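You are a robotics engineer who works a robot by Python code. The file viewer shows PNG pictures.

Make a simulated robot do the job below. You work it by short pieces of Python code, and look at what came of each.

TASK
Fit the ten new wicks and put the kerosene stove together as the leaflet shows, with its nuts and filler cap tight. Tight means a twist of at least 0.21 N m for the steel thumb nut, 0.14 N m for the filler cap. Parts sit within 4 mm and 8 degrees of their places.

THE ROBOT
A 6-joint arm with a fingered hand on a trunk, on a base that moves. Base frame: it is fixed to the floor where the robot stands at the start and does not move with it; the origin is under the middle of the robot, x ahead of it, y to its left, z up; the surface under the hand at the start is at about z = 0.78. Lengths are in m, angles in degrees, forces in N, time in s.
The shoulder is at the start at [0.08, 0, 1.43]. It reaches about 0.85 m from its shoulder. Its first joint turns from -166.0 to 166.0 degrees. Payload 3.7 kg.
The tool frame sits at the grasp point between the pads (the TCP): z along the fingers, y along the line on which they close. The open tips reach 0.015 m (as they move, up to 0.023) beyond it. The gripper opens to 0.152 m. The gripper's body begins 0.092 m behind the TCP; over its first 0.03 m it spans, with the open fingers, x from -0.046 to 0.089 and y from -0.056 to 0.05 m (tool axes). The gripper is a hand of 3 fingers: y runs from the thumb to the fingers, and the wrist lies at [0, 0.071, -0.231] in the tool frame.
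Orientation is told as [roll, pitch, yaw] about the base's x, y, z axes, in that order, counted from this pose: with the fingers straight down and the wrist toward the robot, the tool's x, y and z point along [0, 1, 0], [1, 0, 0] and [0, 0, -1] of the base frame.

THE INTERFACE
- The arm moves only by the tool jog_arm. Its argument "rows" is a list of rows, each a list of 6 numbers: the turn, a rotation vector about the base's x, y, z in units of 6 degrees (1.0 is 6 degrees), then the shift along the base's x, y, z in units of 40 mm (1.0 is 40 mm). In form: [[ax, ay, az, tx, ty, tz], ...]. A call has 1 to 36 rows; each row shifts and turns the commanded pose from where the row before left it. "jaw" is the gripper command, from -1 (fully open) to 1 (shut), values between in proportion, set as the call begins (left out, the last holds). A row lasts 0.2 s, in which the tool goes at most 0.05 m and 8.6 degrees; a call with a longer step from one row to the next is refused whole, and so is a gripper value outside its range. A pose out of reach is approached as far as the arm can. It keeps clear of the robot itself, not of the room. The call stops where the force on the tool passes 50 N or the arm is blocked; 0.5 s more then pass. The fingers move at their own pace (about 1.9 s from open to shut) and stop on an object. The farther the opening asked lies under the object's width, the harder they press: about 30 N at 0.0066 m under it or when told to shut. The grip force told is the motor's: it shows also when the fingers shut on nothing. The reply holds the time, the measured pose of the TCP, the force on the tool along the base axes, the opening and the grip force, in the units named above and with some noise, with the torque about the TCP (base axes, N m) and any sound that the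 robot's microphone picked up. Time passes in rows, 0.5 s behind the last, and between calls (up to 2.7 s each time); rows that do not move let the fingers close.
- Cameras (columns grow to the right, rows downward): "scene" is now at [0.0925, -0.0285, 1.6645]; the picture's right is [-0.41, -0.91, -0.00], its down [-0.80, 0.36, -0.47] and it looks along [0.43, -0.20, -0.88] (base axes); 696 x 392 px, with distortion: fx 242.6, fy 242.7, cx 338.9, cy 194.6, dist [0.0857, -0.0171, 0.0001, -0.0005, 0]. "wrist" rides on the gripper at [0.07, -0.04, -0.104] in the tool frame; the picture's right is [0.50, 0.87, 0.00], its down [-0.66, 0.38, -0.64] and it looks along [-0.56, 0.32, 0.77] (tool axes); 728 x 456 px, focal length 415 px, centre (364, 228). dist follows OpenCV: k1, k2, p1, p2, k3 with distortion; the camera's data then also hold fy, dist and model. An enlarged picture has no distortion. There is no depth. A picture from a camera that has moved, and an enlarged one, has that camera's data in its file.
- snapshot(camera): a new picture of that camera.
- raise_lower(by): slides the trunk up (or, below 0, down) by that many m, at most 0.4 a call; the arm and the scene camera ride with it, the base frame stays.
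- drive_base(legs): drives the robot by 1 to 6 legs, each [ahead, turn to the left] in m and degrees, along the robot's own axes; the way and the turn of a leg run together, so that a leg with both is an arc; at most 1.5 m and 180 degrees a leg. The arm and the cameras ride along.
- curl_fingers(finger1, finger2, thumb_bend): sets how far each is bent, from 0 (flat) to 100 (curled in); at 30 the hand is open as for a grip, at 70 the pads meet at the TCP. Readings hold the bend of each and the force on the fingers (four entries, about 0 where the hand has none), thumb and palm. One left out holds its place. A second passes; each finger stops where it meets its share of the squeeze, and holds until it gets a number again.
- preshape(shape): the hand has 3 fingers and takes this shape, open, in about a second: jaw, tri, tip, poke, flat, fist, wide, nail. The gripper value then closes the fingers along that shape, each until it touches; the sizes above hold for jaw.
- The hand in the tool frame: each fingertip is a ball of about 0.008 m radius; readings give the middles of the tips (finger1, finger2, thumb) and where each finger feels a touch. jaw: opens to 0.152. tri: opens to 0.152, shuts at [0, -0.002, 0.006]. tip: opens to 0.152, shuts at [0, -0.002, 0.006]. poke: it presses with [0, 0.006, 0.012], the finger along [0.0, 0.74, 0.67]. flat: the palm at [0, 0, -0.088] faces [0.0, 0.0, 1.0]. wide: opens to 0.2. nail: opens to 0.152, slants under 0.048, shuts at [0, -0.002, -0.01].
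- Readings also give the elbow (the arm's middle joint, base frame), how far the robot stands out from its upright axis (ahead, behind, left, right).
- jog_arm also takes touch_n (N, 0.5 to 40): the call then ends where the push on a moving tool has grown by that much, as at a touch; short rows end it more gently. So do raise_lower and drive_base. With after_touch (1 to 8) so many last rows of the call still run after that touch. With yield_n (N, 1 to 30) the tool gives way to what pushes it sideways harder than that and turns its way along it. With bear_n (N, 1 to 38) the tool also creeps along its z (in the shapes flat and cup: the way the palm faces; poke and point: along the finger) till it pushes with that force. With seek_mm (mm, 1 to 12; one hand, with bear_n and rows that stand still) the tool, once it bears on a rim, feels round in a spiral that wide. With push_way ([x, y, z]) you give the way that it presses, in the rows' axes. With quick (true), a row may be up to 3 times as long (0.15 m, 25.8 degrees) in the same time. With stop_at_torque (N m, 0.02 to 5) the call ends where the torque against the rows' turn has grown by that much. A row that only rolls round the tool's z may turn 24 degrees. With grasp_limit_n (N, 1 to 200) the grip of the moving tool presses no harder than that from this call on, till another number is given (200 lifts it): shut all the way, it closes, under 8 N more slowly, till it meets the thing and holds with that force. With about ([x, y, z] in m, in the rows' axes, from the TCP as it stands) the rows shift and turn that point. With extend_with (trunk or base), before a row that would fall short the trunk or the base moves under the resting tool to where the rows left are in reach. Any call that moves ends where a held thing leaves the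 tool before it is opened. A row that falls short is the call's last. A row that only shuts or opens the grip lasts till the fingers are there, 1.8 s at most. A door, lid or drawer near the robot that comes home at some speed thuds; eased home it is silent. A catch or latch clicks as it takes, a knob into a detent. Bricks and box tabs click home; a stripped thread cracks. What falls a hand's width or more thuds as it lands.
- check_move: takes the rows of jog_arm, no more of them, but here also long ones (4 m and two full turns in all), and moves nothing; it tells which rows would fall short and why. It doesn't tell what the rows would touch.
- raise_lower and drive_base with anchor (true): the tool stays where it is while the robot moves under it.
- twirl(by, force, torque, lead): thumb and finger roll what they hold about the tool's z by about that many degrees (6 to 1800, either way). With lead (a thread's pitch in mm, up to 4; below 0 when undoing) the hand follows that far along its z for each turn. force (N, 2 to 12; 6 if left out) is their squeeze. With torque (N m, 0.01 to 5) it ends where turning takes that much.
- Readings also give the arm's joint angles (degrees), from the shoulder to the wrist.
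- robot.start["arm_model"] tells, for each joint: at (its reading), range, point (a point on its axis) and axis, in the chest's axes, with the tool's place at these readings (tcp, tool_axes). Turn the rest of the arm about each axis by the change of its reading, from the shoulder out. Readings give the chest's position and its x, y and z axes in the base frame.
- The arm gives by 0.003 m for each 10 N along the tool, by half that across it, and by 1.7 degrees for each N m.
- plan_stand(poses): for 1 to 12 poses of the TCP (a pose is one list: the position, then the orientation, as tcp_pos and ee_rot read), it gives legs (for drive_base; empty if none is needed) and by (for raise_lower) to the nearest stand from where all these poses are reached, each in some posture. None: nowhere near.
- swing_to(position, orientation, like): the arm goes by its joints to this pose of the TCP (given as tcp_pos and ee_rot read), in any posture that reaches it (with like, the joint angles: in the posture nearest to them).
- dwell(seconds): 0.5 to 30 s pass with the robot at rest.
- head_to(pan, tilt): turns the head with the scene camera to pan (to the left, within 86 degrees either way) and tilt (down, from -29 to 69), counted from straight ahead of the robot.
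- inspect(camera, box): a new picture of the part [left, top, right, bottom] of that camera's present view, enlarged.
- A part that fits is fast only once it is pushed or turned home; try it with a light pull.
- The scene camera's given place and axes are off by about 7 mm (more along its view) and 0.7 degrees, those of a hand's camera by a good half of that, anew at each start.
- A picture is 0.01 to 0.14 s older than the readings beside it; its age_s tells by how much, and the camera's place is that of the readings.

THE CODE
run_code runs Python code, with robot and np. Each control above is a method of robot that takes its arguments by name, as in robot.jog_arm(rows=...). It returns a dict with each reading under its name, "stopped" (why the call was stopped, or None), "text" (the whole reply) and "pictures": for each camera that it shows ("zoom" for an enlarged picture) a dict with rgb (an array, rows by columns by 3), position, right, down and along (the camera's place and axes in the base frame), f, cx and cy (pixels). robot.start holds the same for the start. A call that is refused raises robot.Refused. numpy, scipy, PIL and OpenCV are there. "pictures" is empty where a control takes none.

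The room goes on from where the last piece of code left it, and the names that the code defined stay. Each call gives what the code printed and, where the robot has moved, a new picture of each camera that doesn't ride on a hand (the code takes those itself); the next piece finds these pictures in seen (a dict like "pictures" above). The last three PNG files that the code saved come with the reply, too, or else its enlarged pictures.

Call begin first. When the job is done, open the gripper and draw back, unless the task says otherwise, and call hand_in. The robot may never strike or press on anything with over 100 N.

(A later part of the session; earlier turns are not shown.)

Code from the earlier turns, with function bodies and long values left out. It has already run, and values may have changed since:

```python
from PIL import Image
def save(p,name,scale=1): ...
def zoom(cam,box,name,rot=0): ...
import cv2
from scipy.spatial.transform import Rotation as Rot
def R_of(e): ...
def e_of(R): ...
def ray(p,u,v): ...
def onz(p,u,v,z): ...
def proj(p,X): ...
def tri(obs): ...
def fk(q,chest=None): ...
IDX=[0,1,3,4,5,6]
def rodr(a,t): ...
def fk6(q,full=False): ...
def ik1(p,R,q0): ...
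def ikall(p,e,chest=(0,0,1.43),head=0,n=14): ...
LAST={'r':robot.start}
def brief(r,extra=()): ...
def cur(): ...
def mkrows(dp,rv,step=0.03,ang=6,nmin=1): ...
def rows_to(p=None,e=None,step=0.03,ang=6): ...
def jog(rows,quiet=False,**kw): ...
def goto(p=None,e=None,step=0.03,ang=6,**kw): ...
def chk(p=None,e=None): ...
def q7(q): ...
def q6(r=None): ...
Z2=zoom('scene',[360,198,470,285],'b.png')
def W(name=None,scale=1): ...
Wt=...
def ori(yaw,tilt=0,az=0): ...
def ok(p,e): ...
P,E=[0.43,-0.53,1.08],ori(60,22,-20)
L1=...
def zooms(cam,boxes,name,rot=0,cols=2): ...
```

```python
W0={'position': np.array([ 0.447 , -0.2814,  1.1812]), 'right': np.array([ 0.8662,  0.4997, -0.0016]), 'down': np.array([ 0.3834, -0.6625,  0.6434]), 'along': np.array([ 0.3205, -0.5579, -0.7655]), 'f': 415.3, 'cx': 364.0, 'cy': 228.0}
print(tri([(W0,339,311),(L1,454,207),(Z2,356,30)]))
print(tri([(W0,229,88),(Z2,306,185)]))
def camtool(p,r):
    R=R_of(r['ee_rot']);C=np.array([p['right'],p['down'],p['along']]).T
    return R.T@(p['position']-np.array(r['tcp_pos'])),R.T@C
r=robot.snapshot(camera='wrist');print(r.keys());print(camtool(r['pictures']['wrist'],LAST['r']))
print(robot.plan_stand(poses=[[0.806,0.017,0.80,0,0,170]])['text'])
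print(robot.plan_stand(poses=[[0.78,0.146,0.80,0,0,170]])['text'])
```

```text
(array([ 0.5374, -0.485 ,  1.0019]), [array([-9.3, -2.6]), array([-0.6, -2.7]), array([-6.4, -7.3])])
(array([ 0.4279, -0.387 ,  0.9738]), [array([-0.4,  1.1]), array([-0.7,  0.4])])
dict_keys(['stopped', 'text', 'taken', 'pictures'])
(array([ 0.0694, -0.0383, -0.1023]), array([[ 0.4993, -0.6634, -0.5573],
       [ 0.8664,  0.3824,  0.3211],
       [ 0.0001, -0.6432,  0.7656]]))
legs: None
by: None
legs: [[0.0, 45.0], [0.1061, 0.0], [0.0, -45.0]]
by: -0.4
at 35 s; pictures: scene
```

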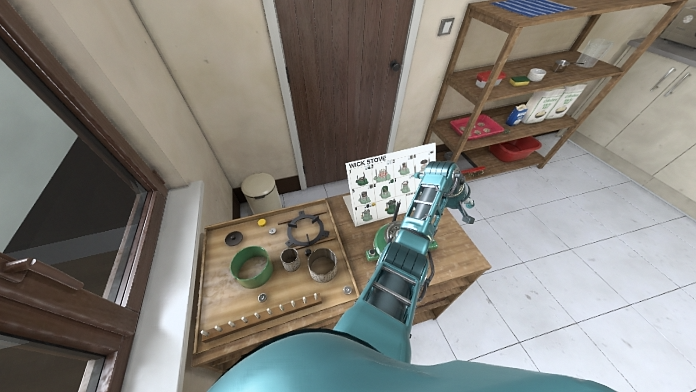

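```python
VIEWS=[]
def view(name=None):
    r=robot.dwell(seconds=0.5);LAST['r']=r
    p=W(name);p=dict(p);p['tcp']=np.array(r['tcp_pos']);p['rot']=np.array(r['ee_rot']);p['q']=np.array(r['joint angles']);p['chest']=np.array(r['chest position'])
    VIEWS.append(p);return p
def sheet(ps,name,cols=2,scale=1):
    ims=[Image.fromarray(p['rgb'] if isinstance(p,dict) else p) for p in ps]
    if scale!=1: ims=[im.resize((int(im.width*scale),int(im.height*scale)),Image.LANCZOS) for im in ims]
    w,h=ims[0].size;rows=(len(ims)+cols-1)//cols
    M=Image.new('RGB',(w*min(cols,len(ims)),h*rows))
    for i,im in enumerate(ims): M.paste(im,((i%cols)*w,(i//cols)*h))
    M.save(name)
view()
for P,E in [([0.36,-0.50,1.06],ori(65,0)),([0.36,-0.52,1.06],ori(100,0)),([0.40,-0.48,1.06],ori(105,-12,45)),([0.33,-0.40,1.06],ori(45,10,-90)),([0.42,-0.36,1.06],ori(20,12,-100)),([0.40,-0.42,1.06],ori(70,15,-130))]:
    if ok(P,E):
        goto(P,E);p=view();print(camtool(p,LAST['r'])[0])
sheet(VIEWS[1:],'a.png')
```

```text
t=36.2 pos=[ 0.3599 -0.4994  1.0604] rot=[-0.2, 0.0, 64.9] F=[-0.1, -0.3, 0.0] T=[0.0, -0.01, 0.03] w=0.1984 g=0.1 q=[54.6, 46.3, 0.0, 58.3, -34.2, -83.3, -121.8] stop=None
[ 0.0701 -0.0398 -0.1028]
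t=38.3 pos=[ 0.3587 -0.5201  1.0599] rot=[0.2, 0.0, 100.2] F=[-0.2, -0.3, 0.2] T=[0.0, 0.02, -0.03] w=0.1984 g=0.1 q=[59.3, 44.2, 0.0, 62.2, -14.1, -68.9, -159.0] stop=None
[ 0.0672 -0.0408 -0.1023]
t=40.0 pos=[ 0.4011 -0.4797  1.059 ] rot=[10.7, 6.0, 105.6] F=[0.1, -0.8, -0.1] T=[0.0, -0.01, 0.0] w=0.1984 g=0.0 q=[48.4, 39.8, 0.0, 68.2, -28.0, -69.8, -156.8] stop=None
[ 0.0701 -0.0409 -0.1034]
t=43.1 pos=[ 0.33   -0.3999  1.0613] rot=[-7.5, 7.0, 44.5] F=[0.1, 0.1, -0.2] T=[-0.01, -0.04, 0.0] w=0.1984 g=0.1 q=[46.1, 26.8, 0.0, 92.6, -48.7, -103.8, -107.4] stop=None
[ 0.0697 -0.0392 -0.1026]
would fall short: row 4, 5 (row 4: joint 5 at its end (1 is at the shoulder); short by 0.01 m and 3.0 degrees; no clear posture reaches the last pose from here; it does with the base 0.3 m ahead and 0.0 to the left; it does with the tool turned by [-6.0, -13.0, 3.0] degrees about the base axes; with extend_with the robot looks for a place from which the rows are in reach)
fingertips at the last pose, as now bent (base frame): [[0.438, -0.254, 1.046], [0.503, -0.427, 1.078], [0.319, -0.395, 1.082]]
t=45.1 pos=[ 0.3986 -0.4199  1.0599] rot=[5.5, 14.2, 70.8] F=[-0.8, 1.0, 0.1] T=[-0.02, 0.02, -0.01] w=0.1984 g=0.0 q=[39.1, 36.6, 0.0, 71.7, -51.9, -89.1, -119.8] stop=None
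[ 0.0681 -0.0404 -0.1046]
at 46 s; pictures: scene, a.png
```

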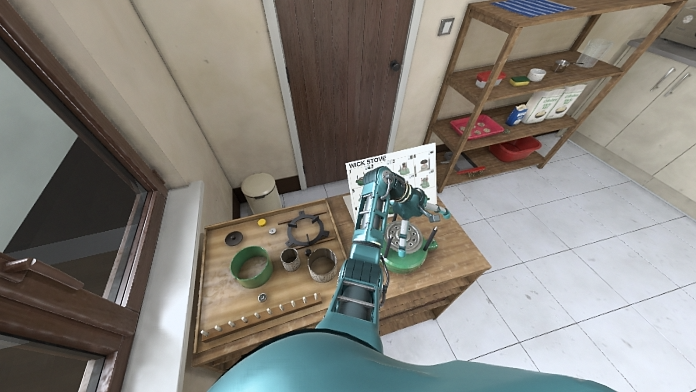

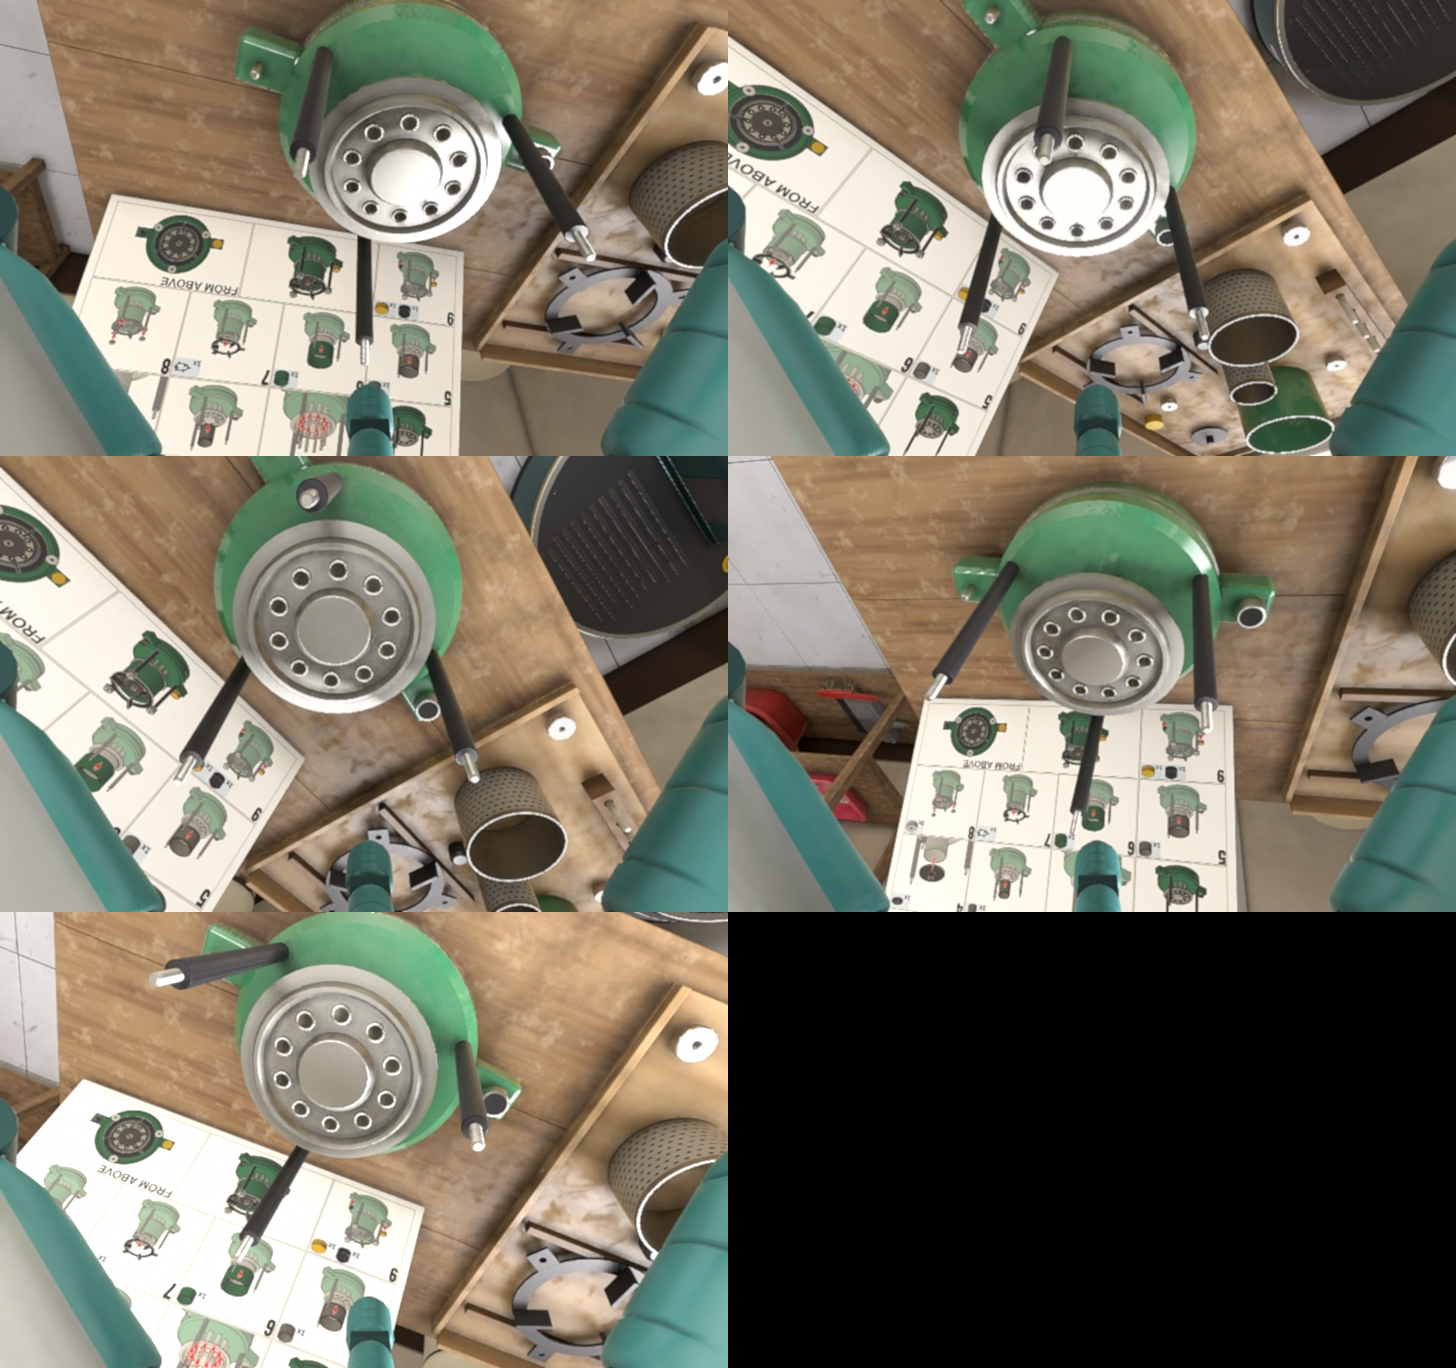

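```python
for p in VIEWS:
    pf,Rf=fk6(p['q'][IDX]);pf=pf+p['chest']
    C=np.array([p['right'],p['down'],p['along']]).T
    R=R_of(p['rot'])
    print('tcp-fk',(p['tcp']-pf)*1000,'cam(fk)',Rf.T@(p['position']-pf)*1000,'cam(rd)',R.T@(p['position']-p['tcp'])*1000,'rot',np.degrees(Rot.from_matrix(R@Rf.T).as_rotvec()),np.degrees(Rot.from_matrix(R.T@C).as_rotvec()))
for i in range(5):
    r=robot.dwell(seconds=0.5);p=W();print(r['tcp_pos'],r['ee_rot'],p['position'],p['along'],r['chest position'])
```

```text
tcp-fk [-1.6159 -0.1269 -0.2618] cam(fk) [  70.5927  -39.1944 -102.6113] cam(rd) [  69.3727  -38.1892 -102.2627] rot [ 0.117   0.0241 -0.0034] [-36.2213 -20.9512  57.4963]
tcp-fk [ 0.2712  0.9402 -0.5206] cam(fk) [  69.9566  -38.9713 -102.4838] cam(rd) [  70.1332  -39.7569 -102.8454] rot [0.1698 0.1251 0.0011] [-36.3917 -21.0125  57.4467]
tcp-fk [-0.3098  0.779   0.6585] cam(fk) [  67.3489  -39.8452 -102.9877] cam(rd) [  67.1788  -40.7852 -102.2829] rot [-0.031   0.0184 -0.0595] [-36.2498 -21.0189  57.4889]
tcp-fk [ 0.3999  0.6419 -0.3408] cam(fk) [  69.2216  -40.2548 -103.4384] cam(rd) [  70.0637  -40.8505 -103.4343] rot [-0.0447  0.1399 -0.0639] [-36.3281 -20.9719  57.3251]
tcp-fk [0.7604 1.05   0.6246] cam(fk) [  69.954   -37.8865 -103.3074] cam(rd) [  69.6707  -39.1618 -102.5949] rot [ 0.0526 -0.1119 -0.1852] [-36.2107 -20.9416  57.1869]
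tcp-fk [-0.6014  0.767   0.0639] cam(fk) [  69.0237  -39.8851 -104.7013] cam(rd) [  68.1272  -40.3972 -104.6216] rot [ 0.0063 -0.0308 -0.0433] [-36.2167 -21.0233  57.4762]
[0.3983, -0.4199, 1.0597] [5.4, 14.2, 70.7] [ 0.3397 -0.4121  1.1768] [ 0.493  -0.0555 -0.8683] [0.0001, -0.0007, 1.4693]
[0.3982, -0.4199, 1.0598] [5.4, 14.2, 70.7] [ 0.3396 -0.4121  1.1768] [ 0.4931 -0.0555 -0.8683] [-0.0001, -0.0007, 1.4693]
[0.3983, -0.4199, 1.0598] [5.4, 14.2, 70.7] [ 0.3396 -0.4121  1.1768] [ 0.4931 -0.0555 -0.8682] [-0.0001, -0.0007, 1.4693]
[0.3982, -0.4199, 1.0598] [5.4, 14.2, 70.7] [ 0.3396 -0.4121  1.1768] [ 0.4931 -0.0555 -0.8682] [-0.0001, -0.0007, 1.4693]
[0.3983, -0.4199, 1.0598] [5.4, 14.2, 70.7] [ 0.3396 -0.4121  1.1768] [ 0.4931 -0.0555 -0.8682] [0.0, -0.0007, 1.4693]
at 48 s; pictures: scene
```

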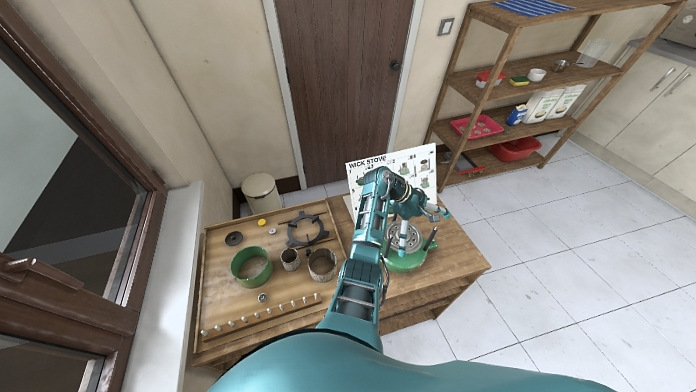

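```python
n0=len(VIEWS)
for P,E in [([0.36,-0.22,1.06],ori(75,0)),([0.40,-0.15,0.99],ori(100,0)),([0.38,-0.02,0.98],ori(120,0)),([0.42,0.12,0.98],ori(140,0)),([0.45,0.12,0.98],ori(110,10,0)),([0.52,-0.05,0.98],ori(100,10,-10)),([0.64,-0.12,0.98],ori(110,15,-10)),([0.66,0.02,0.98],ori(125,18,0))]:
    if ok(P,E):
        goto(P,E);p=view()
sheet(VIEWS[n0:n0+4],'a.png');sheet(VIEWS[n0+4:],'b.png')
```

```text
t=50.0 pos=[ 0.3611 -0.2193  1.0594] rot=[-0.1, 0.4, 75.0] F=[0.0, 1.0, 0.5] T=[-0.02, 0.06, -0.01] w=0.1984 g=0.1 q=[26.8, 13.5, 0.0, 117.3, -43.5, -113.3, -125.9] stop=None
t=51.9 pos=[ 0.4007 -0.1487  0.9906] rot=[-0.1, 0.2, 100.2] F=[-0.9, 0.0, 0.2] T=[0.03, 0.0, -0.01] w=0.1984 g=0.0 q=[14.3, 5.6, 0.0, 111.3, -36.1, -96.1, -125.2] stop=None
t=53.8 pos=[ 0.3787 -0.0192  0.9797] rot=[0.1, 0.4, 120.2] F=[0.2, 0.2, -0.1] T=[0.02, 0.0, -0.01] w=0.1984 g=0.0 q=[-9.3, -3.2, 0.0, 119.1, -37.6, -97.3, -122.2] stop=None
t=55.9 pos=[0.4214 0.1202 0.977 ] rot=[0.3, 0.3, 139.9] F=[0.2, 0.9, 0.1] T=[0.0, 0.02, 0.0] w=0.1984 g=0.1 q=[-30.3, 7.3, 0.0, 106.3, -37.9, -96.4, -120.0] stop=None
t=58.0 pos=[0.4499 0.1204 0.9823] rot=[-9.7, 3.3, 109.9] F=[1.0, 0.4, -0.5] T=[0.02, -0.03, -0.03] w=0.1984 g=0.1 q=[-31.3, 10.9, 0.0, 100.6, -46.4, -105.6, -90.9] stop=None
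t=60.4 pos=[ 0.5203 -0.0513  0.978 ] rot=[-9.3, 3.4, 99.8] F=[-0.1, -0.4, 0.4] T=[0.02, -0.02, 0.01] w=0.1984 g=0.0 q=[-3.7, 16.3, 0.0, 92.3, -42.0, -92.4, -101.0] stop=None
t=62.4 pos=[ 0.6377 -0.1206  0.9812] rot=[-12.9, 7.0, 109.0] F=[-0.4, 0.5, 0.8] T=[-0.02, 0.01, 0.01] w=0.1984 g=0.1 q=[5.4, 33.1, 0.0, 62.9, -40.0, -67.3, -104.2] stop=None
t=64.4 pos=[0.6601 0.0225 0.9797] rot=[-14.9, 10.8, 123.8] F=[-0.3, 0.1, 0.2] T=[-0.03, 0.01, -0.01] w=0.1984 g=0.1 q=[-9.7, 32.6, 0.0, 62.0, -44.0, -63.7, -100.9] stop=None
at 65 s; pictures: scene, a.png, b.png
```

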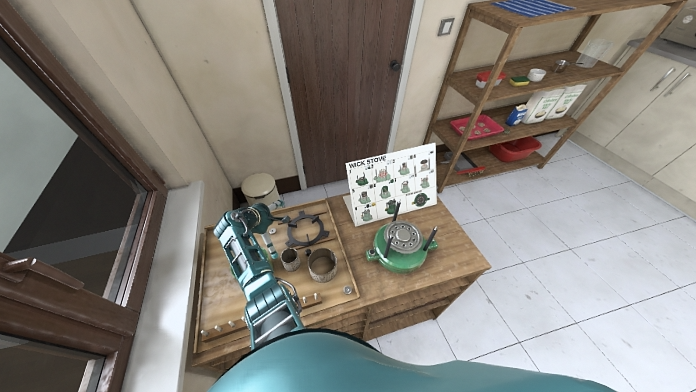

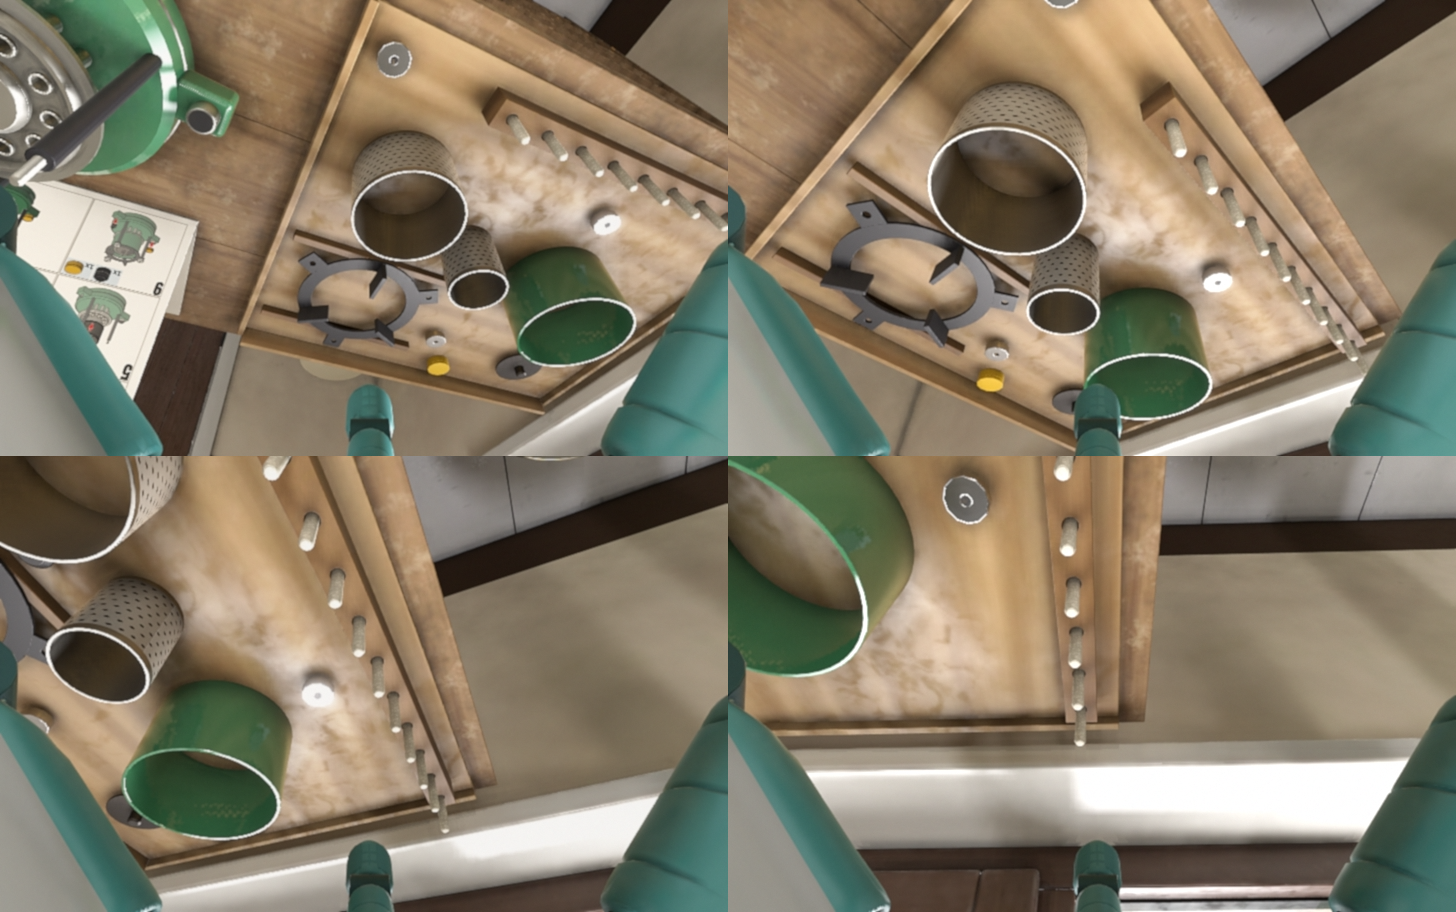

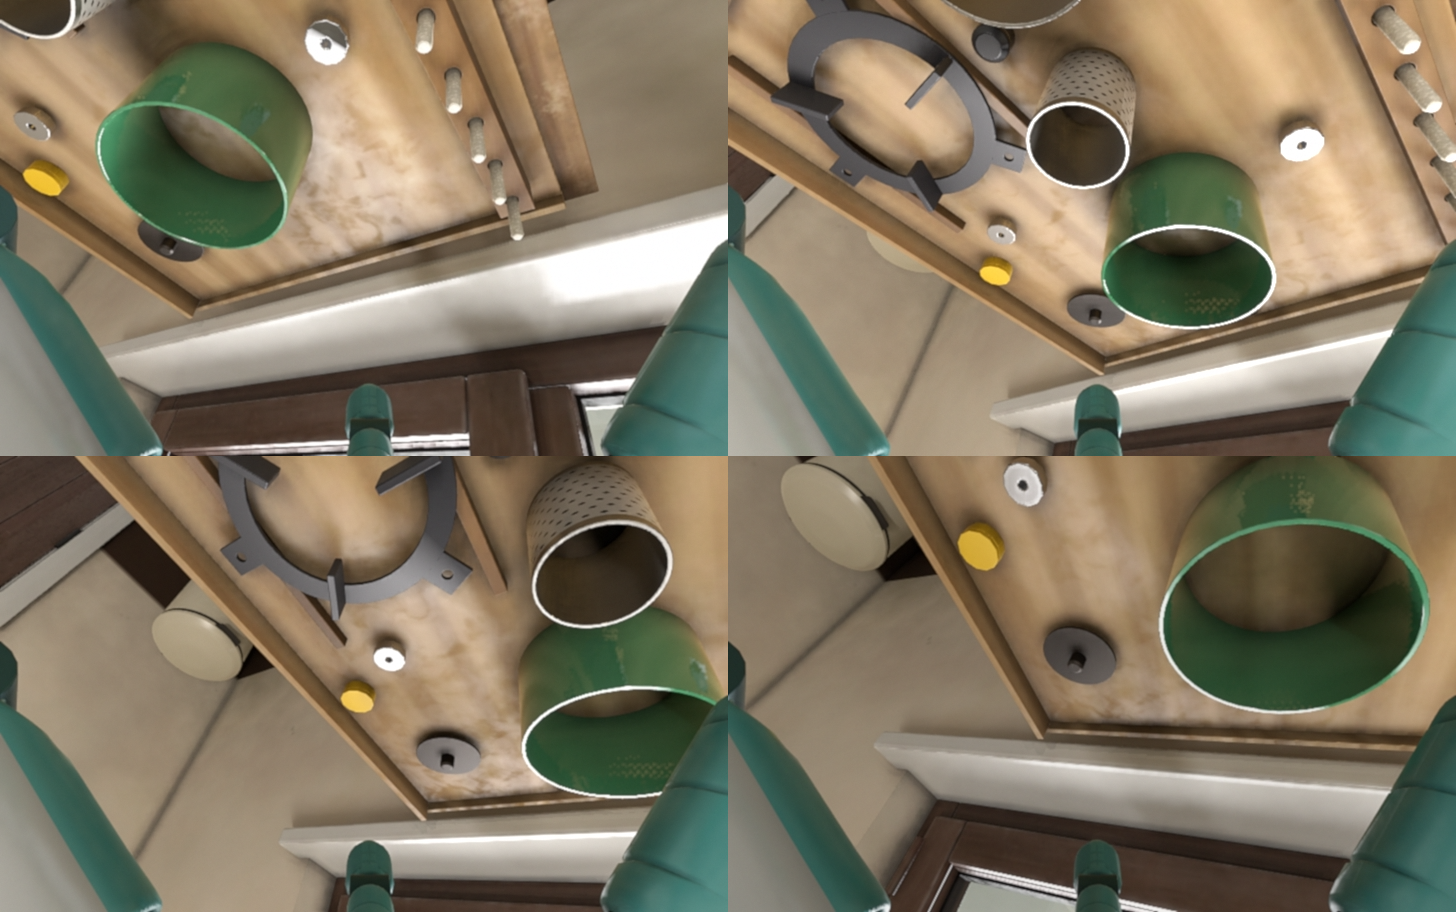

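```python
from scipy.sparse import lil_matrix
# nominal mount
Cn=np.mean([R_of(p['rot']).T@np.array([p['right'],p['down'],p['along']]).T for p in VIEWS],0);u_,s_,v_=np.linalg.svd(Cn);Cn=u_@v_
tn=np.mean([R_of(p['rot']).T@(p['position']-p['tcp']) for p in VIEWS],0)
print(Cn,tn)
def fmask(p):
    hsv=cv2.cvtColor(p['rgb'],cv2.COLOR_RGB2HSV)
    m=np.full(hsv.shape[:2],255,np.uint8)
    cv2.fillPoly(m,[np.array([[0,180],[30,200],[30,255],[175,440],[175,456],[0,456]]),np.array([[728,230],[690,260],[595,430],[595,456],[728,456]]),np.array([[338,375],[402,375],[402,456],[338,456]])],0)
    return m
sift=cv2.SIFT_create(nfeatures=4000,contrastThreshold=0.015)
def feats(p):
    if 'kp' not in p:
        g=cv2.cvtColor(p['rgb'],cv2.COLOR_RGB2GRAY)
        k,d=sift.detectAndCompute(g,fmask(p));p['kp']=np.array([x.pt for x in k])+0.5-0.25;d=np.sqrt(d/(d.sum(1,keepdims=True)+1e-9));p['de']=d.astype(np.float32)
    return p['kp'],p['de']
def rays(p,uv):
    d=np.outer((uv[:,0]-p['cx'])/p['f'],p['right'])+np.outer((uv[:,1]-p['cy'])/p['f'],p['down'])+p['along']
    return d/np.linalg.norm(d,axis=1,keepdims=True)
def pairmatch(a,b,tol=0.02):
    ka,da=feats(a);kb,db=feats(b)
    ms=cv2.BFMatcher().knnMatch(da,db,k=2)
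    m=np.array([[x.queryIdx,x.trainIdx] for x,y in ms if x.distance<0.8*y.distance]).reshape(-1,2)
    if len(m)<8: return m[:0]
    ra=rays(a,ka[m[:,0]]);rb=rays(b,kb[m[:,1]]);t=b['position']-a['position']
    n=np.cross(ra,rb);nn=np.linalg.norm(n,axis=1)+1e-9
    dist=np.abs(n@t)/nn
    sa=np.einsum('ij,ij->i',np.cross(t,rb),n)/nn**2;sb=np.einsum('ij,ij->i',np.cross(t,ra),n)/nn**2
    g=(sa>0.08)&(sb>0.08)&(sa<1.0)&(dist<tol*sa+0.004)
    m=m[g]
    if len(m)<12: return m[:0]
    K=np.array([[a['f'],0,a['cx']],[0,a['f'],a['cy']],[0,0,1]])
    E,inl=cv2.findEssentialMat(ka[m[:,0]],kb[m[:,1]],K,cv2.RANSAC,0.999,0.8)
    if inl is None or inl.sum()<10: return m[:0]
    return m[inl[:,0]>0]
M={}
for i in range(len(VIEWS)):
    for j in range(i+1,len(VIEWS)):
        m=pairmatch(VIEWS[i],VIEWS[j])
        if len(m): M[i,j]=m
print({k:len(v) for k,v in M.items()})
```

```text
[[ 0.4999 -0.6625 -0.5578]
 [ 0.8661  0.3828  0.3216]
 [ 0.0004 -0.6438  0.7652]] [ 0.0692 -0.0397 -0.1031]
{(0, 1): 494, (0, 2): 303, (0, 3): 252, (0, 4): 287, (0, 5): 243, (0, 6): 99, (1, 2): 344, (1, 3): 307, (1, 4): 336, (1, 5): 445, (1, 6): 77, (2, 3): 439, (2, 4): 134, (2, 5): 324, (2, 6): 70, (3, 4): 125, (3, 5): 307, (3, 6): 102, (4, 5): 282, (4, 6): 106, (4, 7): 14, (5, 6): 101, (5, 7): 12, (6, 7): 197, (6, 8): 23, (6, 10): 10, (6, 11): 44, (6, 12): 10, (7, 8): 51, (7, 9): 14, (7, 10): 19, (7, 11): 38, (7, 13): 10, (8, 9): 17, (8, 10): 20, (8, 11): 25, (9, 10): 72, (10, 11): 11, (11, 12): 23, (11, 13): 11, (12, 13): 18}
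at 65 s; pictures: none, as the robot has not moved
```

```python
def tracks(Vs,M):
    par={}
    def f(x):
        while par.setdefault(x,x)!=x:
            par[x]=par[par[x]];x=par[x]
        return x
    for (i,j),m in M.items():
        for a,b in m: par[f((i,tuple(np.round(Vs[i]['kp'][a],2))))]=f((j,tuple(np.round(Vs[j]['kp'][b],2))))
    T={}
    for x in list(par): T.setdefault(f(x),[]).append(x)
    return [t for t in T.values() if len({i for i,_ in t})==len(t)]
def Cof(p): 
    C=np.array([p['right'],p['down'],p['along']]).T;u,s,v=np.linalg.svd(C);return u@v
def meas(p):
    pf,Rf=fk6(p['q'][IDX]);Rh=Rot.from_euler('z',p.get('head',0),degrees=True).as_matrix()
    Rc=Cof(p)@Cn.T
    return [(p['tcp'],R_of(p['rot'])),(Rh@pf+p['chest'],Rh@Rf),(p['position']-Rc@tn,Rc)]
def ba(Vs,T,mount,sig=((.0006,.12),(.0008,.12),(.0009,.12)),fixmount=False,iters=12,spx=0.5):
    n=len(Vs);tm,Rm=mount[0].copy(),mount[1].copy()
    Ms=[meas(p) for p in Vs]
    c=np.array([m[0][0]+m[0][1]@tm for m in Ms]);Rc=np.array([m[0][1]@Rm for m in Ms])
    oi=np.array([i for t in T for i,_ in t]);op=np.array([k for k,t in enumerate(T) for _ in t]);uv=np.array([x for t in T for _,x in t])
    xn=(uv-[364,228])/415.3
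    d=np.einsum('nij,nj->ni',Rc[oi],np.c_[xn,np.ones(len(xn))]);d/=np.linalg.norm(d,axis=1,keepdims=True)
    Mm=np.eye(3)-d[:,:,None]*d[:,None,:];A=np.zeros((len(T),3,3));b=np.zeros((len(T),3))
    np.add.at(A,op,Mm);np.add.at(b,op,np.einsum('nij,nj->ni',Mm,c[oi]));X=np.linalg.solve(A+1e-9*np.eye(3),b[...,None])[...,0]
    def prior(i,ci,Ri,tm,Rm):
        Rt=Ri@Rm.T;pt=ci-Rt@tm
        return np.concatenate([np.r_[(pt-m[0])/s[0],np.degrees(Rot.from_matrix(Rt@m[1].T).as_rotvec())/s[1]] for m,s in zip(Ms[i],sig)])
    ex=lambda v:Rot.from_rotvec(v).as_matrix()
    for it in range(iters):
        Y=X[op]-c[oi];P=np.einsum('nji,nj->ni',Rc[oi],Y)
        r=(P[:,:2]/P[:,2:]-xn)*415.3;e=np.linalg.norm(r,axis=1)
        k=max(0.6,8*0.5**it);w=1/(1+(e/k)**2)/spx**2*(P[:,2]>0.05)
        Jp=np.zeros((len(P),2,3));Jp[:,0,0]=Jp[:,1,1]=1/P[:,2];Jp[:,:,2]=-P[:,:2]/P[:,2:]**2;Jp*=415.3
        JX=np.einsum('nab,ncb->nac',Jp,Rc[oi]);Jr=np.cross(JX,Y[:,None,:]);Jc=np.concatenate([-JX,Jr],2)
        N=6*n+6;H=np.zeros((N,N));g=np.zeros(N)
        V=np.zeros((len(T),3,3));gv=np.zeros((len(T),3));np.add.at(V,op,np.einsum('n,nai,naj->nij',w,JX,JX));np.add.at(gv,op,np.einsum('n,nai,na->ni',w,JX,r))
        V+=np.eye(3)*1.0;Vi=np.linalg.inv(V)
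        Wm=np.zeros((len(T),N,3));Wo=np.einsum('n,nai,naj->nij',w,Jc,JX)
        for i in range(n):
            s=oi==i;H[6*i:6*i+6,6*i:6*i+6]+=np.einsum('n,nai,naj->ij',w[s],Jc[s],Jc[s]);g[6*i:6*i+6]+=np.einsum('n,nai,na->i',w[s],Jc[s],r[s]);Wm[op[s],6*i:6*i+6]=Wo[s]
            r0=prior(i,c[i],Rc[i],tm,Rm);J=np.zeros((len(r0),12))
            for a in range(12):
                dd=np.zeros(12);dd[a]=1e-6
                J[:,a]=(prior(i,c[i]+dd[:3],ex(dd[3:6])@Rc[i],tm+dd[6:9],ex(dd[9:])@Rm)-r0)/1e-6
            ix=np.r_[6*i:6*i+6,6*n:6*n+6];H[np.ix_(ix,ix)]+=J.T@J;g[ix]+=J.T@r0
        WV=Wm@Vi;H-=np.einsum('pia,pja->ij',WV,Wm,optimize=True);g-=np.einsum('pia,pa->i',WV,gv)
        H[6*n:,6*n:]+=np.diag([1/.005**2]*3+[1/.01**2]*3)*(1e8 if fixmount else 1)
        dx=-np.linalg.solve(H,g)
        X-=np.einsum('pab,pb->pa',Vi,gv+np.einsum('pia,i->pa',Wm,dx))
        for i in range(n): c[i]+=dx[6*i:6*i+3];Rc[i]=ex(dx[6*i+3:6*i+6])@Rc[i]
        tm+=dx[6*n:6*n+3];Rm=ex(dx[6*n+3:])@Rm
    cov=np.linalg.inv(H);sd=np.sqrt(np.diag(cov))
    print('median px',np.median(e),'mount',tm*1000,np.degrees(Rot.from_matrix(Rm@Cn.T).as_rotvec()),'sd',sd[-6:-3]*1000,np.degrees(sd[-3:]))
    res=np.array([prior(i,c[i],Rc[i],tm,Rm)*np.concatenate([[s[0]*1000]*3+[s[1]]*3 for s in sig]) for i in range(n)])
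    return dict(c=c,Rc=Rc,X=X,mount=(tm,Rm),res=res,e=e,op=op,oi=oi)
T=tracks(VIEWS,M);print(len(T))
B=ba(VIEWS,T,(tn,Cn))
np.set_printoptions(precision=2);print(B['res']);print(B['res'].std(0));np.set_printoptions(precision=4)
```

```text
1762
median px 0.14809425939950538 mount [  71.5682  -43.0153 -105.8175] [-0.1456  0.0764  0.3143] sd [0.4014 0.4153 0.9191] [0.0374 0.0573 0.0471]
[[ 0.79  0.4  -0.03 -0.06  0.02 -0.03 -0.83  0.28 -0.29  0.05  0.04 -0.04 -0.05 -0.8   0.83 -0.09 -0.04  0.02]
 [-0.41 -0.04  0.16 -0.08 -0.1  -0.06 -0.14  0.9  -0.36  0.09  0.03 -0.06  0.24 -0.42  0.27 -0.12  0.01 -0.05]
 [ 0.69 -0.62 -0.38  0.02  0.02  0.04  0.38  0.15  0.28 -0.01  0.04 -0.02 -1.6   0.21  0.46  0.05  0.04  0.1 ]
 [-0.58 -0.29  0.35  0.05 -0.01  0.01 -0.18  0.36  0.01  0.01  0.13 -0.06 -0.12  0.82 -0.29  0.01  0.02 -0.1 ]
 [-0.52 -0.41 -0.21 -0.02  0.11  0.16  0.24  0.64  0.41  0.03 -0.   -0.02 -0.53 -1.16  0.52  0.05 -0.01 -0.06]
 [ 0.67 -0.44  0.08 -0.01 -0.04 -0.01  0.06  0.33  0.15 -0.01 -0.07 -0.05 -0.37  0.47 -1.45  0.05 -0.05  0.04]
 [ 0.34  1.16  0.22  0.01  0.03 -0.11  0.36 -0.67  0.3   0.08 -0.05  0.    0.63 -0.29 -0.26  0.03  0.01  0.04]
 [-0.1  -0.16 -0.34 -0.04 -0.14  0.03  0.72 -1.1   0.93  0.02 -0.03  0.04 -0.3   0.57 -0.44 -0.01 -0.03 -0.05]
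 [-0.22 -0.05 -0.98 -0.08  0.11  0.04  0.95 -0.44  0.85 -0.08 -0.    0.07  0.04 -0.93  0.6  -0.04 -0.06  0.05]
 [-0.34  0.57  0.77 -0.06  0.02  0.12  1.27  0.02  0.38 -0.01 -0.03 -0.01 -0.4   0.17 -0.26  0.06 -0.09  0.07]
 [-0.51 -0.96 -0.83  0.05 -0.12 -0.03  0.56  0.35  0.86  0.03  0.01  0.01 -0.43  0.25  0.28 -0.13  0.01 -0.03]
 [ 0.08  0.1   0.46  0.06 -0.05 -0.04 -1.24  0.99 -1.34  0.08  0.08 -0.1   0.01 -0.38 -0.9   0.09  0.03  0.05]
 [ 0.71  0.22  0.   -0.02  0.03  0.03 -0.95 -0.77 -1.42  0.    0.08 -0.04 -0.37  1.25  0.74 -0.06  0.01  0.04]
 [-0.51  0.12  0.55  0.01  0.05 -0.02  0.15  0.13 -0.28 -0.01 -0.08  0.01  1.33 -0.31 -0.25  0.03 -0.04  0.  ]]
[0.51 0.51 0.48 0.04 0.07 0.07 0.7  0.6  0.7  0.05 0.06 0.04 0.63 0.67 0.63 0.07 0.04 0.06]
at 65 s; pictures: none, as the robot has not moved
```

```python
MOUNT=B['mount']
def setpose(p,c,Rc):
    q=dict(p);q['position']=np.array(c);q['right'],q['down'],q['along']=Rc[:,0],Rc[:,1],Rc[:,2];return q
V=[setpose(p,B['c'][i],B['Rc'][i]) for i,p in enumerate(VIEWS)]
def toolpose(p):
    m=meas(p);w=np.array([1/.5**2,1/.65**2,1/.65**2]);w/=w.sum()
    return sum(a*x[0] for a,x in zip(w,m)),Rot.from_matrix([x[1] for x in m]).mean().as_matrix()
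def fix(p):
    t,R=toolpose(p);q=setpose(p,t+R@MOUNT[0],R@MOUNT[1]);q['t']=t;q['R']=R;q['Cnom']=Cof(p);return q
def ortho(p,c,z,half,px=600):
    g=(np.arange(px)+0.5)/px*2*half-half
    Xx,Yy=np.meshgrid(c[0]-g,c[1]-g,indexing='ij')
    uv=proj(p,np.c_[Xx.ravel(),Yy.ravel(),np.full(px*px,z)]).reshape(px,px,2).astype(np.float32)-0.5
    return cv2.remap(p['rgb'],uv[...,0],uv[...,1],cv2.INTER_CUBIC)
def o2w(c,half,px,col,row): return np.array([c[0]+half-row/px*2*half,c[1]+half-col/px*2*half])
pts={'p3':[(1,366,362),(2,232,353),(3,179,323),(5,237,346)],'p1':[(1,591,256),(2,477,343),(3,475,321),(4,480,271),(5,478,234)],'p2':[(1,304,171),(2,317,157),(3,309,41),(4,204,238),(5,155,67)],
'ctr':[(1,405,175),(2,348,192),(3,335,174),(4,365,205),(5,332,162)],'neck':[(2,436,237),(3,428,254),(4,522,160),(5,496,192),(6,201,121)],'spin':[(1,255,73),(2,262,17),(4,241,139)]}
for k,o in pts.items(): print(k,tri([(V[i],u,v) for i,u,v in o]))
```

```text
p3 (array([ 0.5405, -0.4867,  1.0031]), [array([-1.4,  1.3]), array([ 1.8, -2.5]), array([0.2, 1.7]), array([-0.2,  0.4])])
p1 (array([ 0.4248, -0.372 ,  1.0042]), [array([0.6, 1.6]), array([ 0.7, -5.8]), array([0.7, 2.2]), array([-0.7,  3. ]), array([0.5, 0.6])])
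p2 (array([ 0.3834, -0.5293,  1.0012]), [array([-3.7, -0.4]), array([1.5, 0.2]), array([0.3, 2.7]), array([-1.1,  0.5]), array([ 2.8, -0. ])])
ctr (array([ 0.4491, -0.4635,  0.8981]), [array([-0.8,  1.2]), array([0.4, 1.2]), array([-0.6, -0.4]), array([-1. , -1.6]), array([1.3, 0. ])])
neck (array([ 0.4643, -0.3341,  0.8422]), [array([ 2.7, -0.4]), array([-1.3, -0.3]), array([0.6, 0.4]), array([-2.3,  0.4]), array([0.6, 0.5])])
spin (array([ 0.4006, -0.5829,  0.8407]), [array([1. , 0.3]), array([-0.6, -0.4]), array([-0.4, -0.1])])
at 65 s; pictures: none, as the robot has not moved
```

```python
SC=np.array([0.4492,-0.4630])
sheet([ortho(V[i],SC,0.893,0.075) for i in [1,3,4,5]],'a.png')
```

```text
at 65 s; pictures: a.png
```

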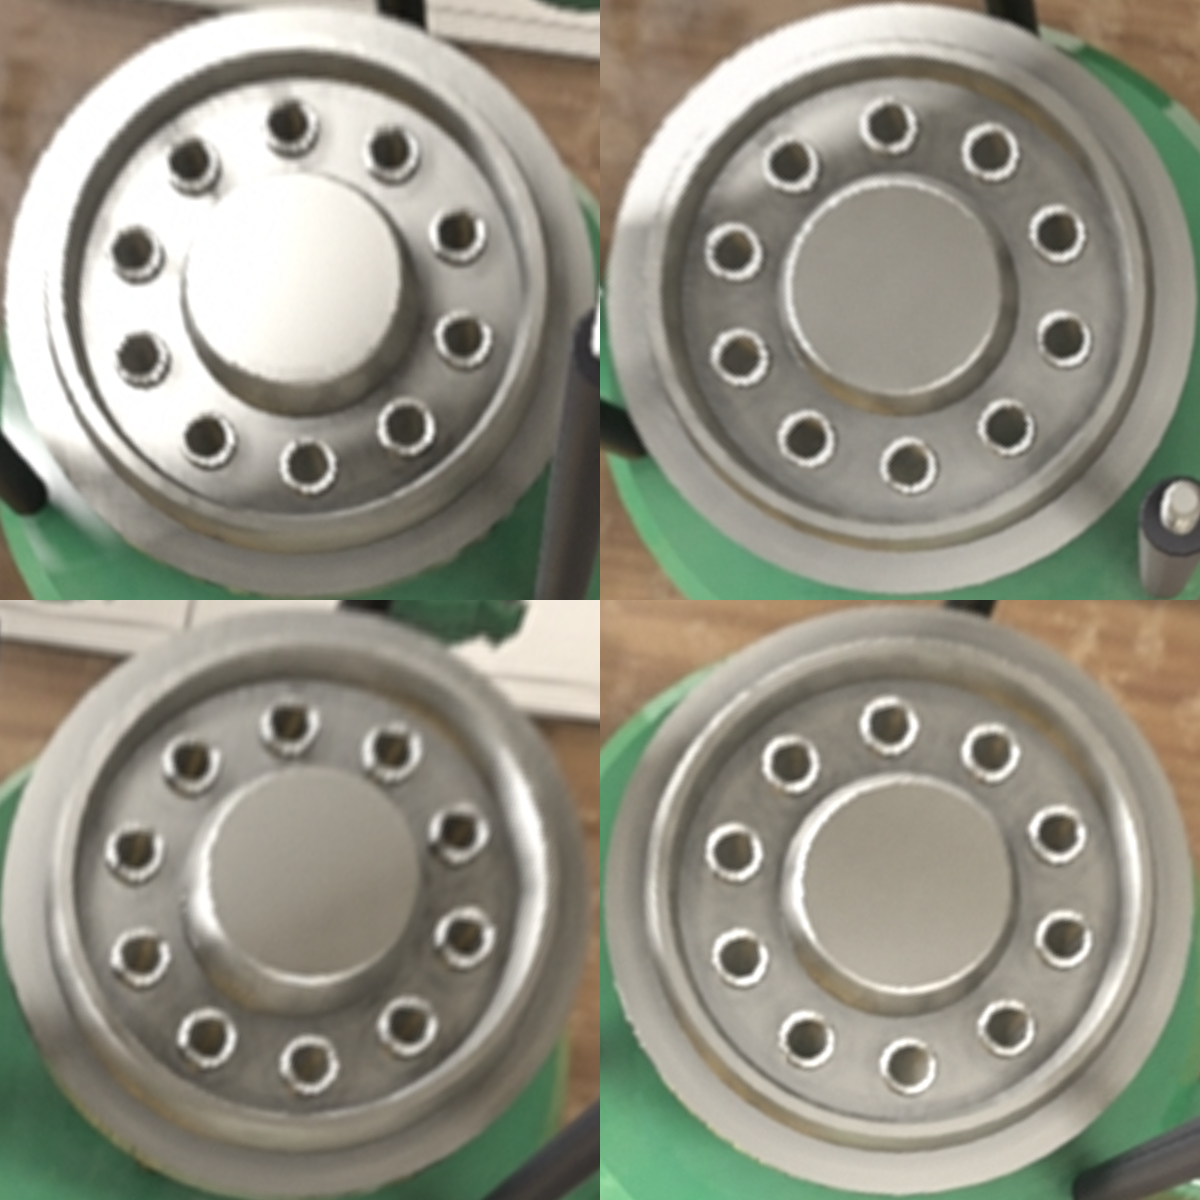

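```python
pts={'w10':[(6,525,140),(7,452,151),(8,271,474-456)],'w9':[(6,563,157),(7,482,189),(8,308,545-456),(11,684,46)],'w8':[(6,597,173),(7,509,223),(8,335,603-456),(11,706,107)],
'w5':[(8,395,729-456),(9,342,550-456),(10,423,48)],'w4':[(8,410,759-456),(9,345,611-456),(10,454,107)],'w3':[(8,423,785-456),(9,348,662-456),(10,479,158)],'w2':[(8,434,809-456),(9,350,705-456),(10,501,201)],'w1':[(8,445,830-456),(9,352,743-456),(10,518,237)],
'nutA':[(6,436,340),(7,269,352),(10,33,126),(11,273,235),(12,389,659-456),(13,295,485-456)],'nutB':[(6,607,223),(7,489,282),(8,317,695-456),(9,238,500-456),(10,326,44),(11,573,145)],'nutC':[(2,568,236),(3,561,729-456),(5,697,1044-912),(6,394,60)],
'yellow':[(7,262,383),(10,42,180),(11,267,273),(12,357,699-456),(13,251,549-456)],'discknob':[(6,522,373),(10,166,247),(11,367,319),(12,447,764-456),(13,346,665-456)],'knob':[(3,459,858-456),(11,260,47)]}
for k,o in pts.items(): print(k,tri([(V[i],u,v) for i,u,v in o]))
print([(i,np.round(V[i]['position'],3)) for i in range(6,14)])
```

```text
w10 (array([ 0.4077, -0.0698,  0.8531]), [array([-0.3, -0. ]), array([-0.3,  0.8]), array([ 0.9, -0.6])])
w9 (array([ 0.416 , -0.0197,  0.8684]), [array([16.2, 13.8]), array([13.6, 22.8]), array([ 3.5, 28.1]), array([ -41. , -127.2])])
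w8 (array([0.4214, 0.0136, 0.8729]), [array([15. , 14.2]), array([11.5, 20.3]), array([ 0.2, 22.7]), array([ -32.2, -108.7])])
w5 (array([0.4376, 0.1262, 0.8572]), [array([1. , 0.3]), array([-2.4, -0. ]), array([ 0.8, -1.3])])
w4 (array([0.4434, 0.1648, 0.8572]), [array([0.8, 0. ]), array([-1.1,  0.2]), array([-0.2, -0.6])])
w3 (array([0.45  , 0.205 , 0.8558]), [array([0.7, 0.1]), array([-1. ,  0.6]), array([-0.2, -1.1])])
w2 (array([0.4565, 0.2452, 0.8556]), [array([ 1. , -0.1]), array([-0.5,  1.1]), array([-1.3, -1. ])])
w1 (array([0.4632, 0.2864, 0.8549]), [array([0.3, 0. ]), array([-0.2,  0.2]), array([-0.2, -0.2])])
nutA (array([ 0.7652, -0.004 ,  0.7997]), [array([-0.3,  1. ]), array([-0.4,  1.2]), array([1.5, 0.3]), array([ 0.7, -1.1]), array([-0.1, -0.9]), array([ 0.6, -0.8])])
nutB (array([0.5033, 0.1041, 0.8001]), [array([-0.6,  1.5]), array([-0. , -0.3]), array([ 0.7, -0.3]), array([-0.7,  0.9]), array([ 0.6, -0.5]), array([ 0.7, -1.4])])
nutC (array([ 0.3889, -0.1866,  0.8003]), [array([ 0.2, -0.1]), array([ 0.7, -0.5]), array([-1.1,  0.7]), array([0.2, 0.5])])
yellow (array([0.8311, 0.0252, 0.8007]), [array([-0.4, -0.2]), array([0.7, 0.2]), array([-0.2,  0.7]), array([0.5, 0.2]), array([-0.1, -0.9])])
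discknob (array([0.8046, 0.1552, 0.8075]), [array([-1.5,  0.4]), array([0.6, 1.3]), array([ 0. , -0.2]), array([0.2, 0.1]), array([ 1.8, -0.4])])
knob (array([ 0.5989, -0.1089,  0.8039]), [array([-0.4,  0.6]), array([ 0.8, -1.2])])
[(6, array([ 0.28 , -0.244,  1.165])), (7, array([ 0.338, -0.203,  1.096])), (8, array([ 0.339, -0.093,  1.086])), (9, array([0.408, 0.039, 1.084])), (10, array([0.379, 0.054, 1.076])), (11, array([ 0.44 , -0.103,  1.073])), (12, array([ 0.561, -0.181,  1.073])), (13, array([ 0.596, -0.055,  1.07 ]))]
at 65 s; pictures: none, as the robot has not moved
```

```python
def toolcam(p=None):
    d=dict(position=MOUNT[0],right=MOUNT[1][:,0],down=MOUNT[1][:,1],along=MOUNT[1][:,2],f=415.3,cx=364.,cy=228.)
    return d
TC=toolcam()
def onplane(p,u,v,n,d0):
    o,d=ray(p,u,v);return o+d*(d0-o@n)/(d@n)
for nm,(u,v) in dict(tipDist=(296,182),tipMid=(181,212),nailDist=(271,178),nailMid=(132,202)).items():
    print(nm,onplane(TC,u,v,np.array([1,0,0]),0.010))
tips=np.array([[0.0135,0.0078,0.006],[-0.0135,0.0078,0.006],[0,-0.0153,0.006]])
print(proj(TC,tips),proj(TC,[[0,0,0.006],[0,0,0.06]]))
im=cv2.resize(Wt['rgb'][100:330,230:520],None,fx=4,fy=4,interpolation=cv2.INTER_CUBIC)
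for t in tips:
    uv=proj(TC,t)[0];dist=np.linalg.norm(t-TC['position'])
    cv2.circle(im,(int((uv[0]-230)*4),int((uv[1]-100)*4)),int(415.3*0.008/dist*4),(255,0,0),1)
Image.fromarray(im).save('a.png')
# table edge
for i,u,v in [(2,485,0),(2,660,275),(3,495,0),(3,640,285),(8,405,0),(8,495,328),(9,437,0),(9,416,264)]: print(onz(V[i],u,v,0.78))
```

```text
tipDist [ 0.01   -0.0282 -0.0148]
tipMid [ 0.01   -0.0493 -0.041 ]
nailDist [ 0.01   -0.0346 -0.0177]
nailMid [ 0.01   -0.0576 -0.0432]
[[410.7783 184.1502]
 [368.8772 238.5426]
 [328.0626 185.0104]] [[368.955  203.7417]
 [367.5206 129.3399]]
[ 0.2906 -0.448   0.78  ]
[ 0.3548 -0.0081  0.78  ]
[ 0.2769 -0.4476  0.78  ]
[ 0.3353 -0.0875  0.78  ]
[ 0.3467 -0.0269  0.78  ]
[0.4111 0.3441 0.78  ]
[0.3713 0.1059 0.78  ]
[0.4095 0.3449 0.78  ]
at 65 s; pictures: a.png
```

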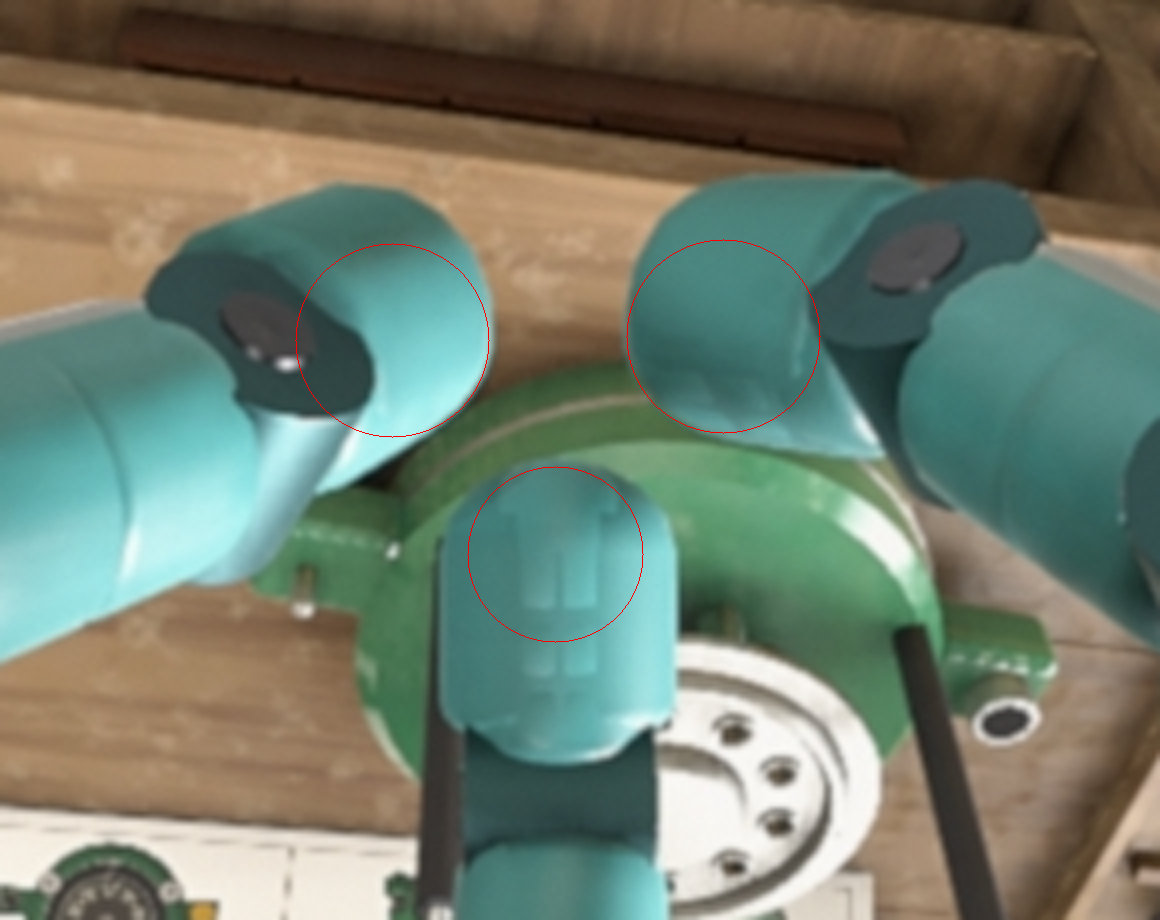

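```python
if ok([0.45,0.0,1.12],ori(130)): goto([0.45,0.0,1.12],ori(130))
if ok([0.40,0.0,1.12],ori(130)): goto([0.40,0.0,1.12],ori(130))
print(LAST['r']['stands out'])
r=brief(robot.drive_base(legs=[[0,-98.9],[0.13,0],[0,90]]),['robot x, y, heading','stands out','chest position','chest axes'])
```

```text
t=67.2 pos=[0.4504 0.0014 1.1212] rot=[0.1, 0.1, 130.4] F=[-0.2, -0.4, 0.6] T=[0.01, 0.02, -0.02] w=0.1984 g=0.1 q=[-9.7, 19.4, 0.0, 124.6, -37.8, -115.3, -146.1] stop=None
would fall short: row 1, 2 (row 1: joint 5 at its end (1 is at the shoulder); short by 0.026 m and 0.0 degrees; no clear posture reaches the last pose from here; it does with the base -0.1 m ahead and 0.0 to the left; it does with the tool turned by [-12.0, -10.0, 0.0] degrees about the base axes; with extend_with the robot looks for a place from which the rows are in reach)
fingertips at the last pose, as now bent (base frame): [[0.291, -0.02, 1.129], [0.436, 0.099, 1.128], [0.468, -0.085, 1.13]]
[0.533, 0.268, 0.304, 0.304]
t=76.3 pos=[ 0.4237 -0.2059  1.1194] rot=[0.0, 0.1, 120.2] F=[-0.1, 0.1, -0.3] T=[-0.05, -0.01, -0.04] w=0.1984 g=0.0 q=[-9.6, 19.5, 0.0, 124.5, -37.8, -115.2, -146.0] stop=None robot x, y, heading=[-0.0199, -0.1286, -10.0] stands out=[0.533, 0.268, 0.304, 0.304] chest position=[-0.0197, -0.1283, 1.4699] chest axes=[[0.9846, -0.1748, 0.0], [0.1748, 0.9846, -0.0003], [0.0001, 0.0003, 1.0]]
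at 76 s; pictures: scene
```

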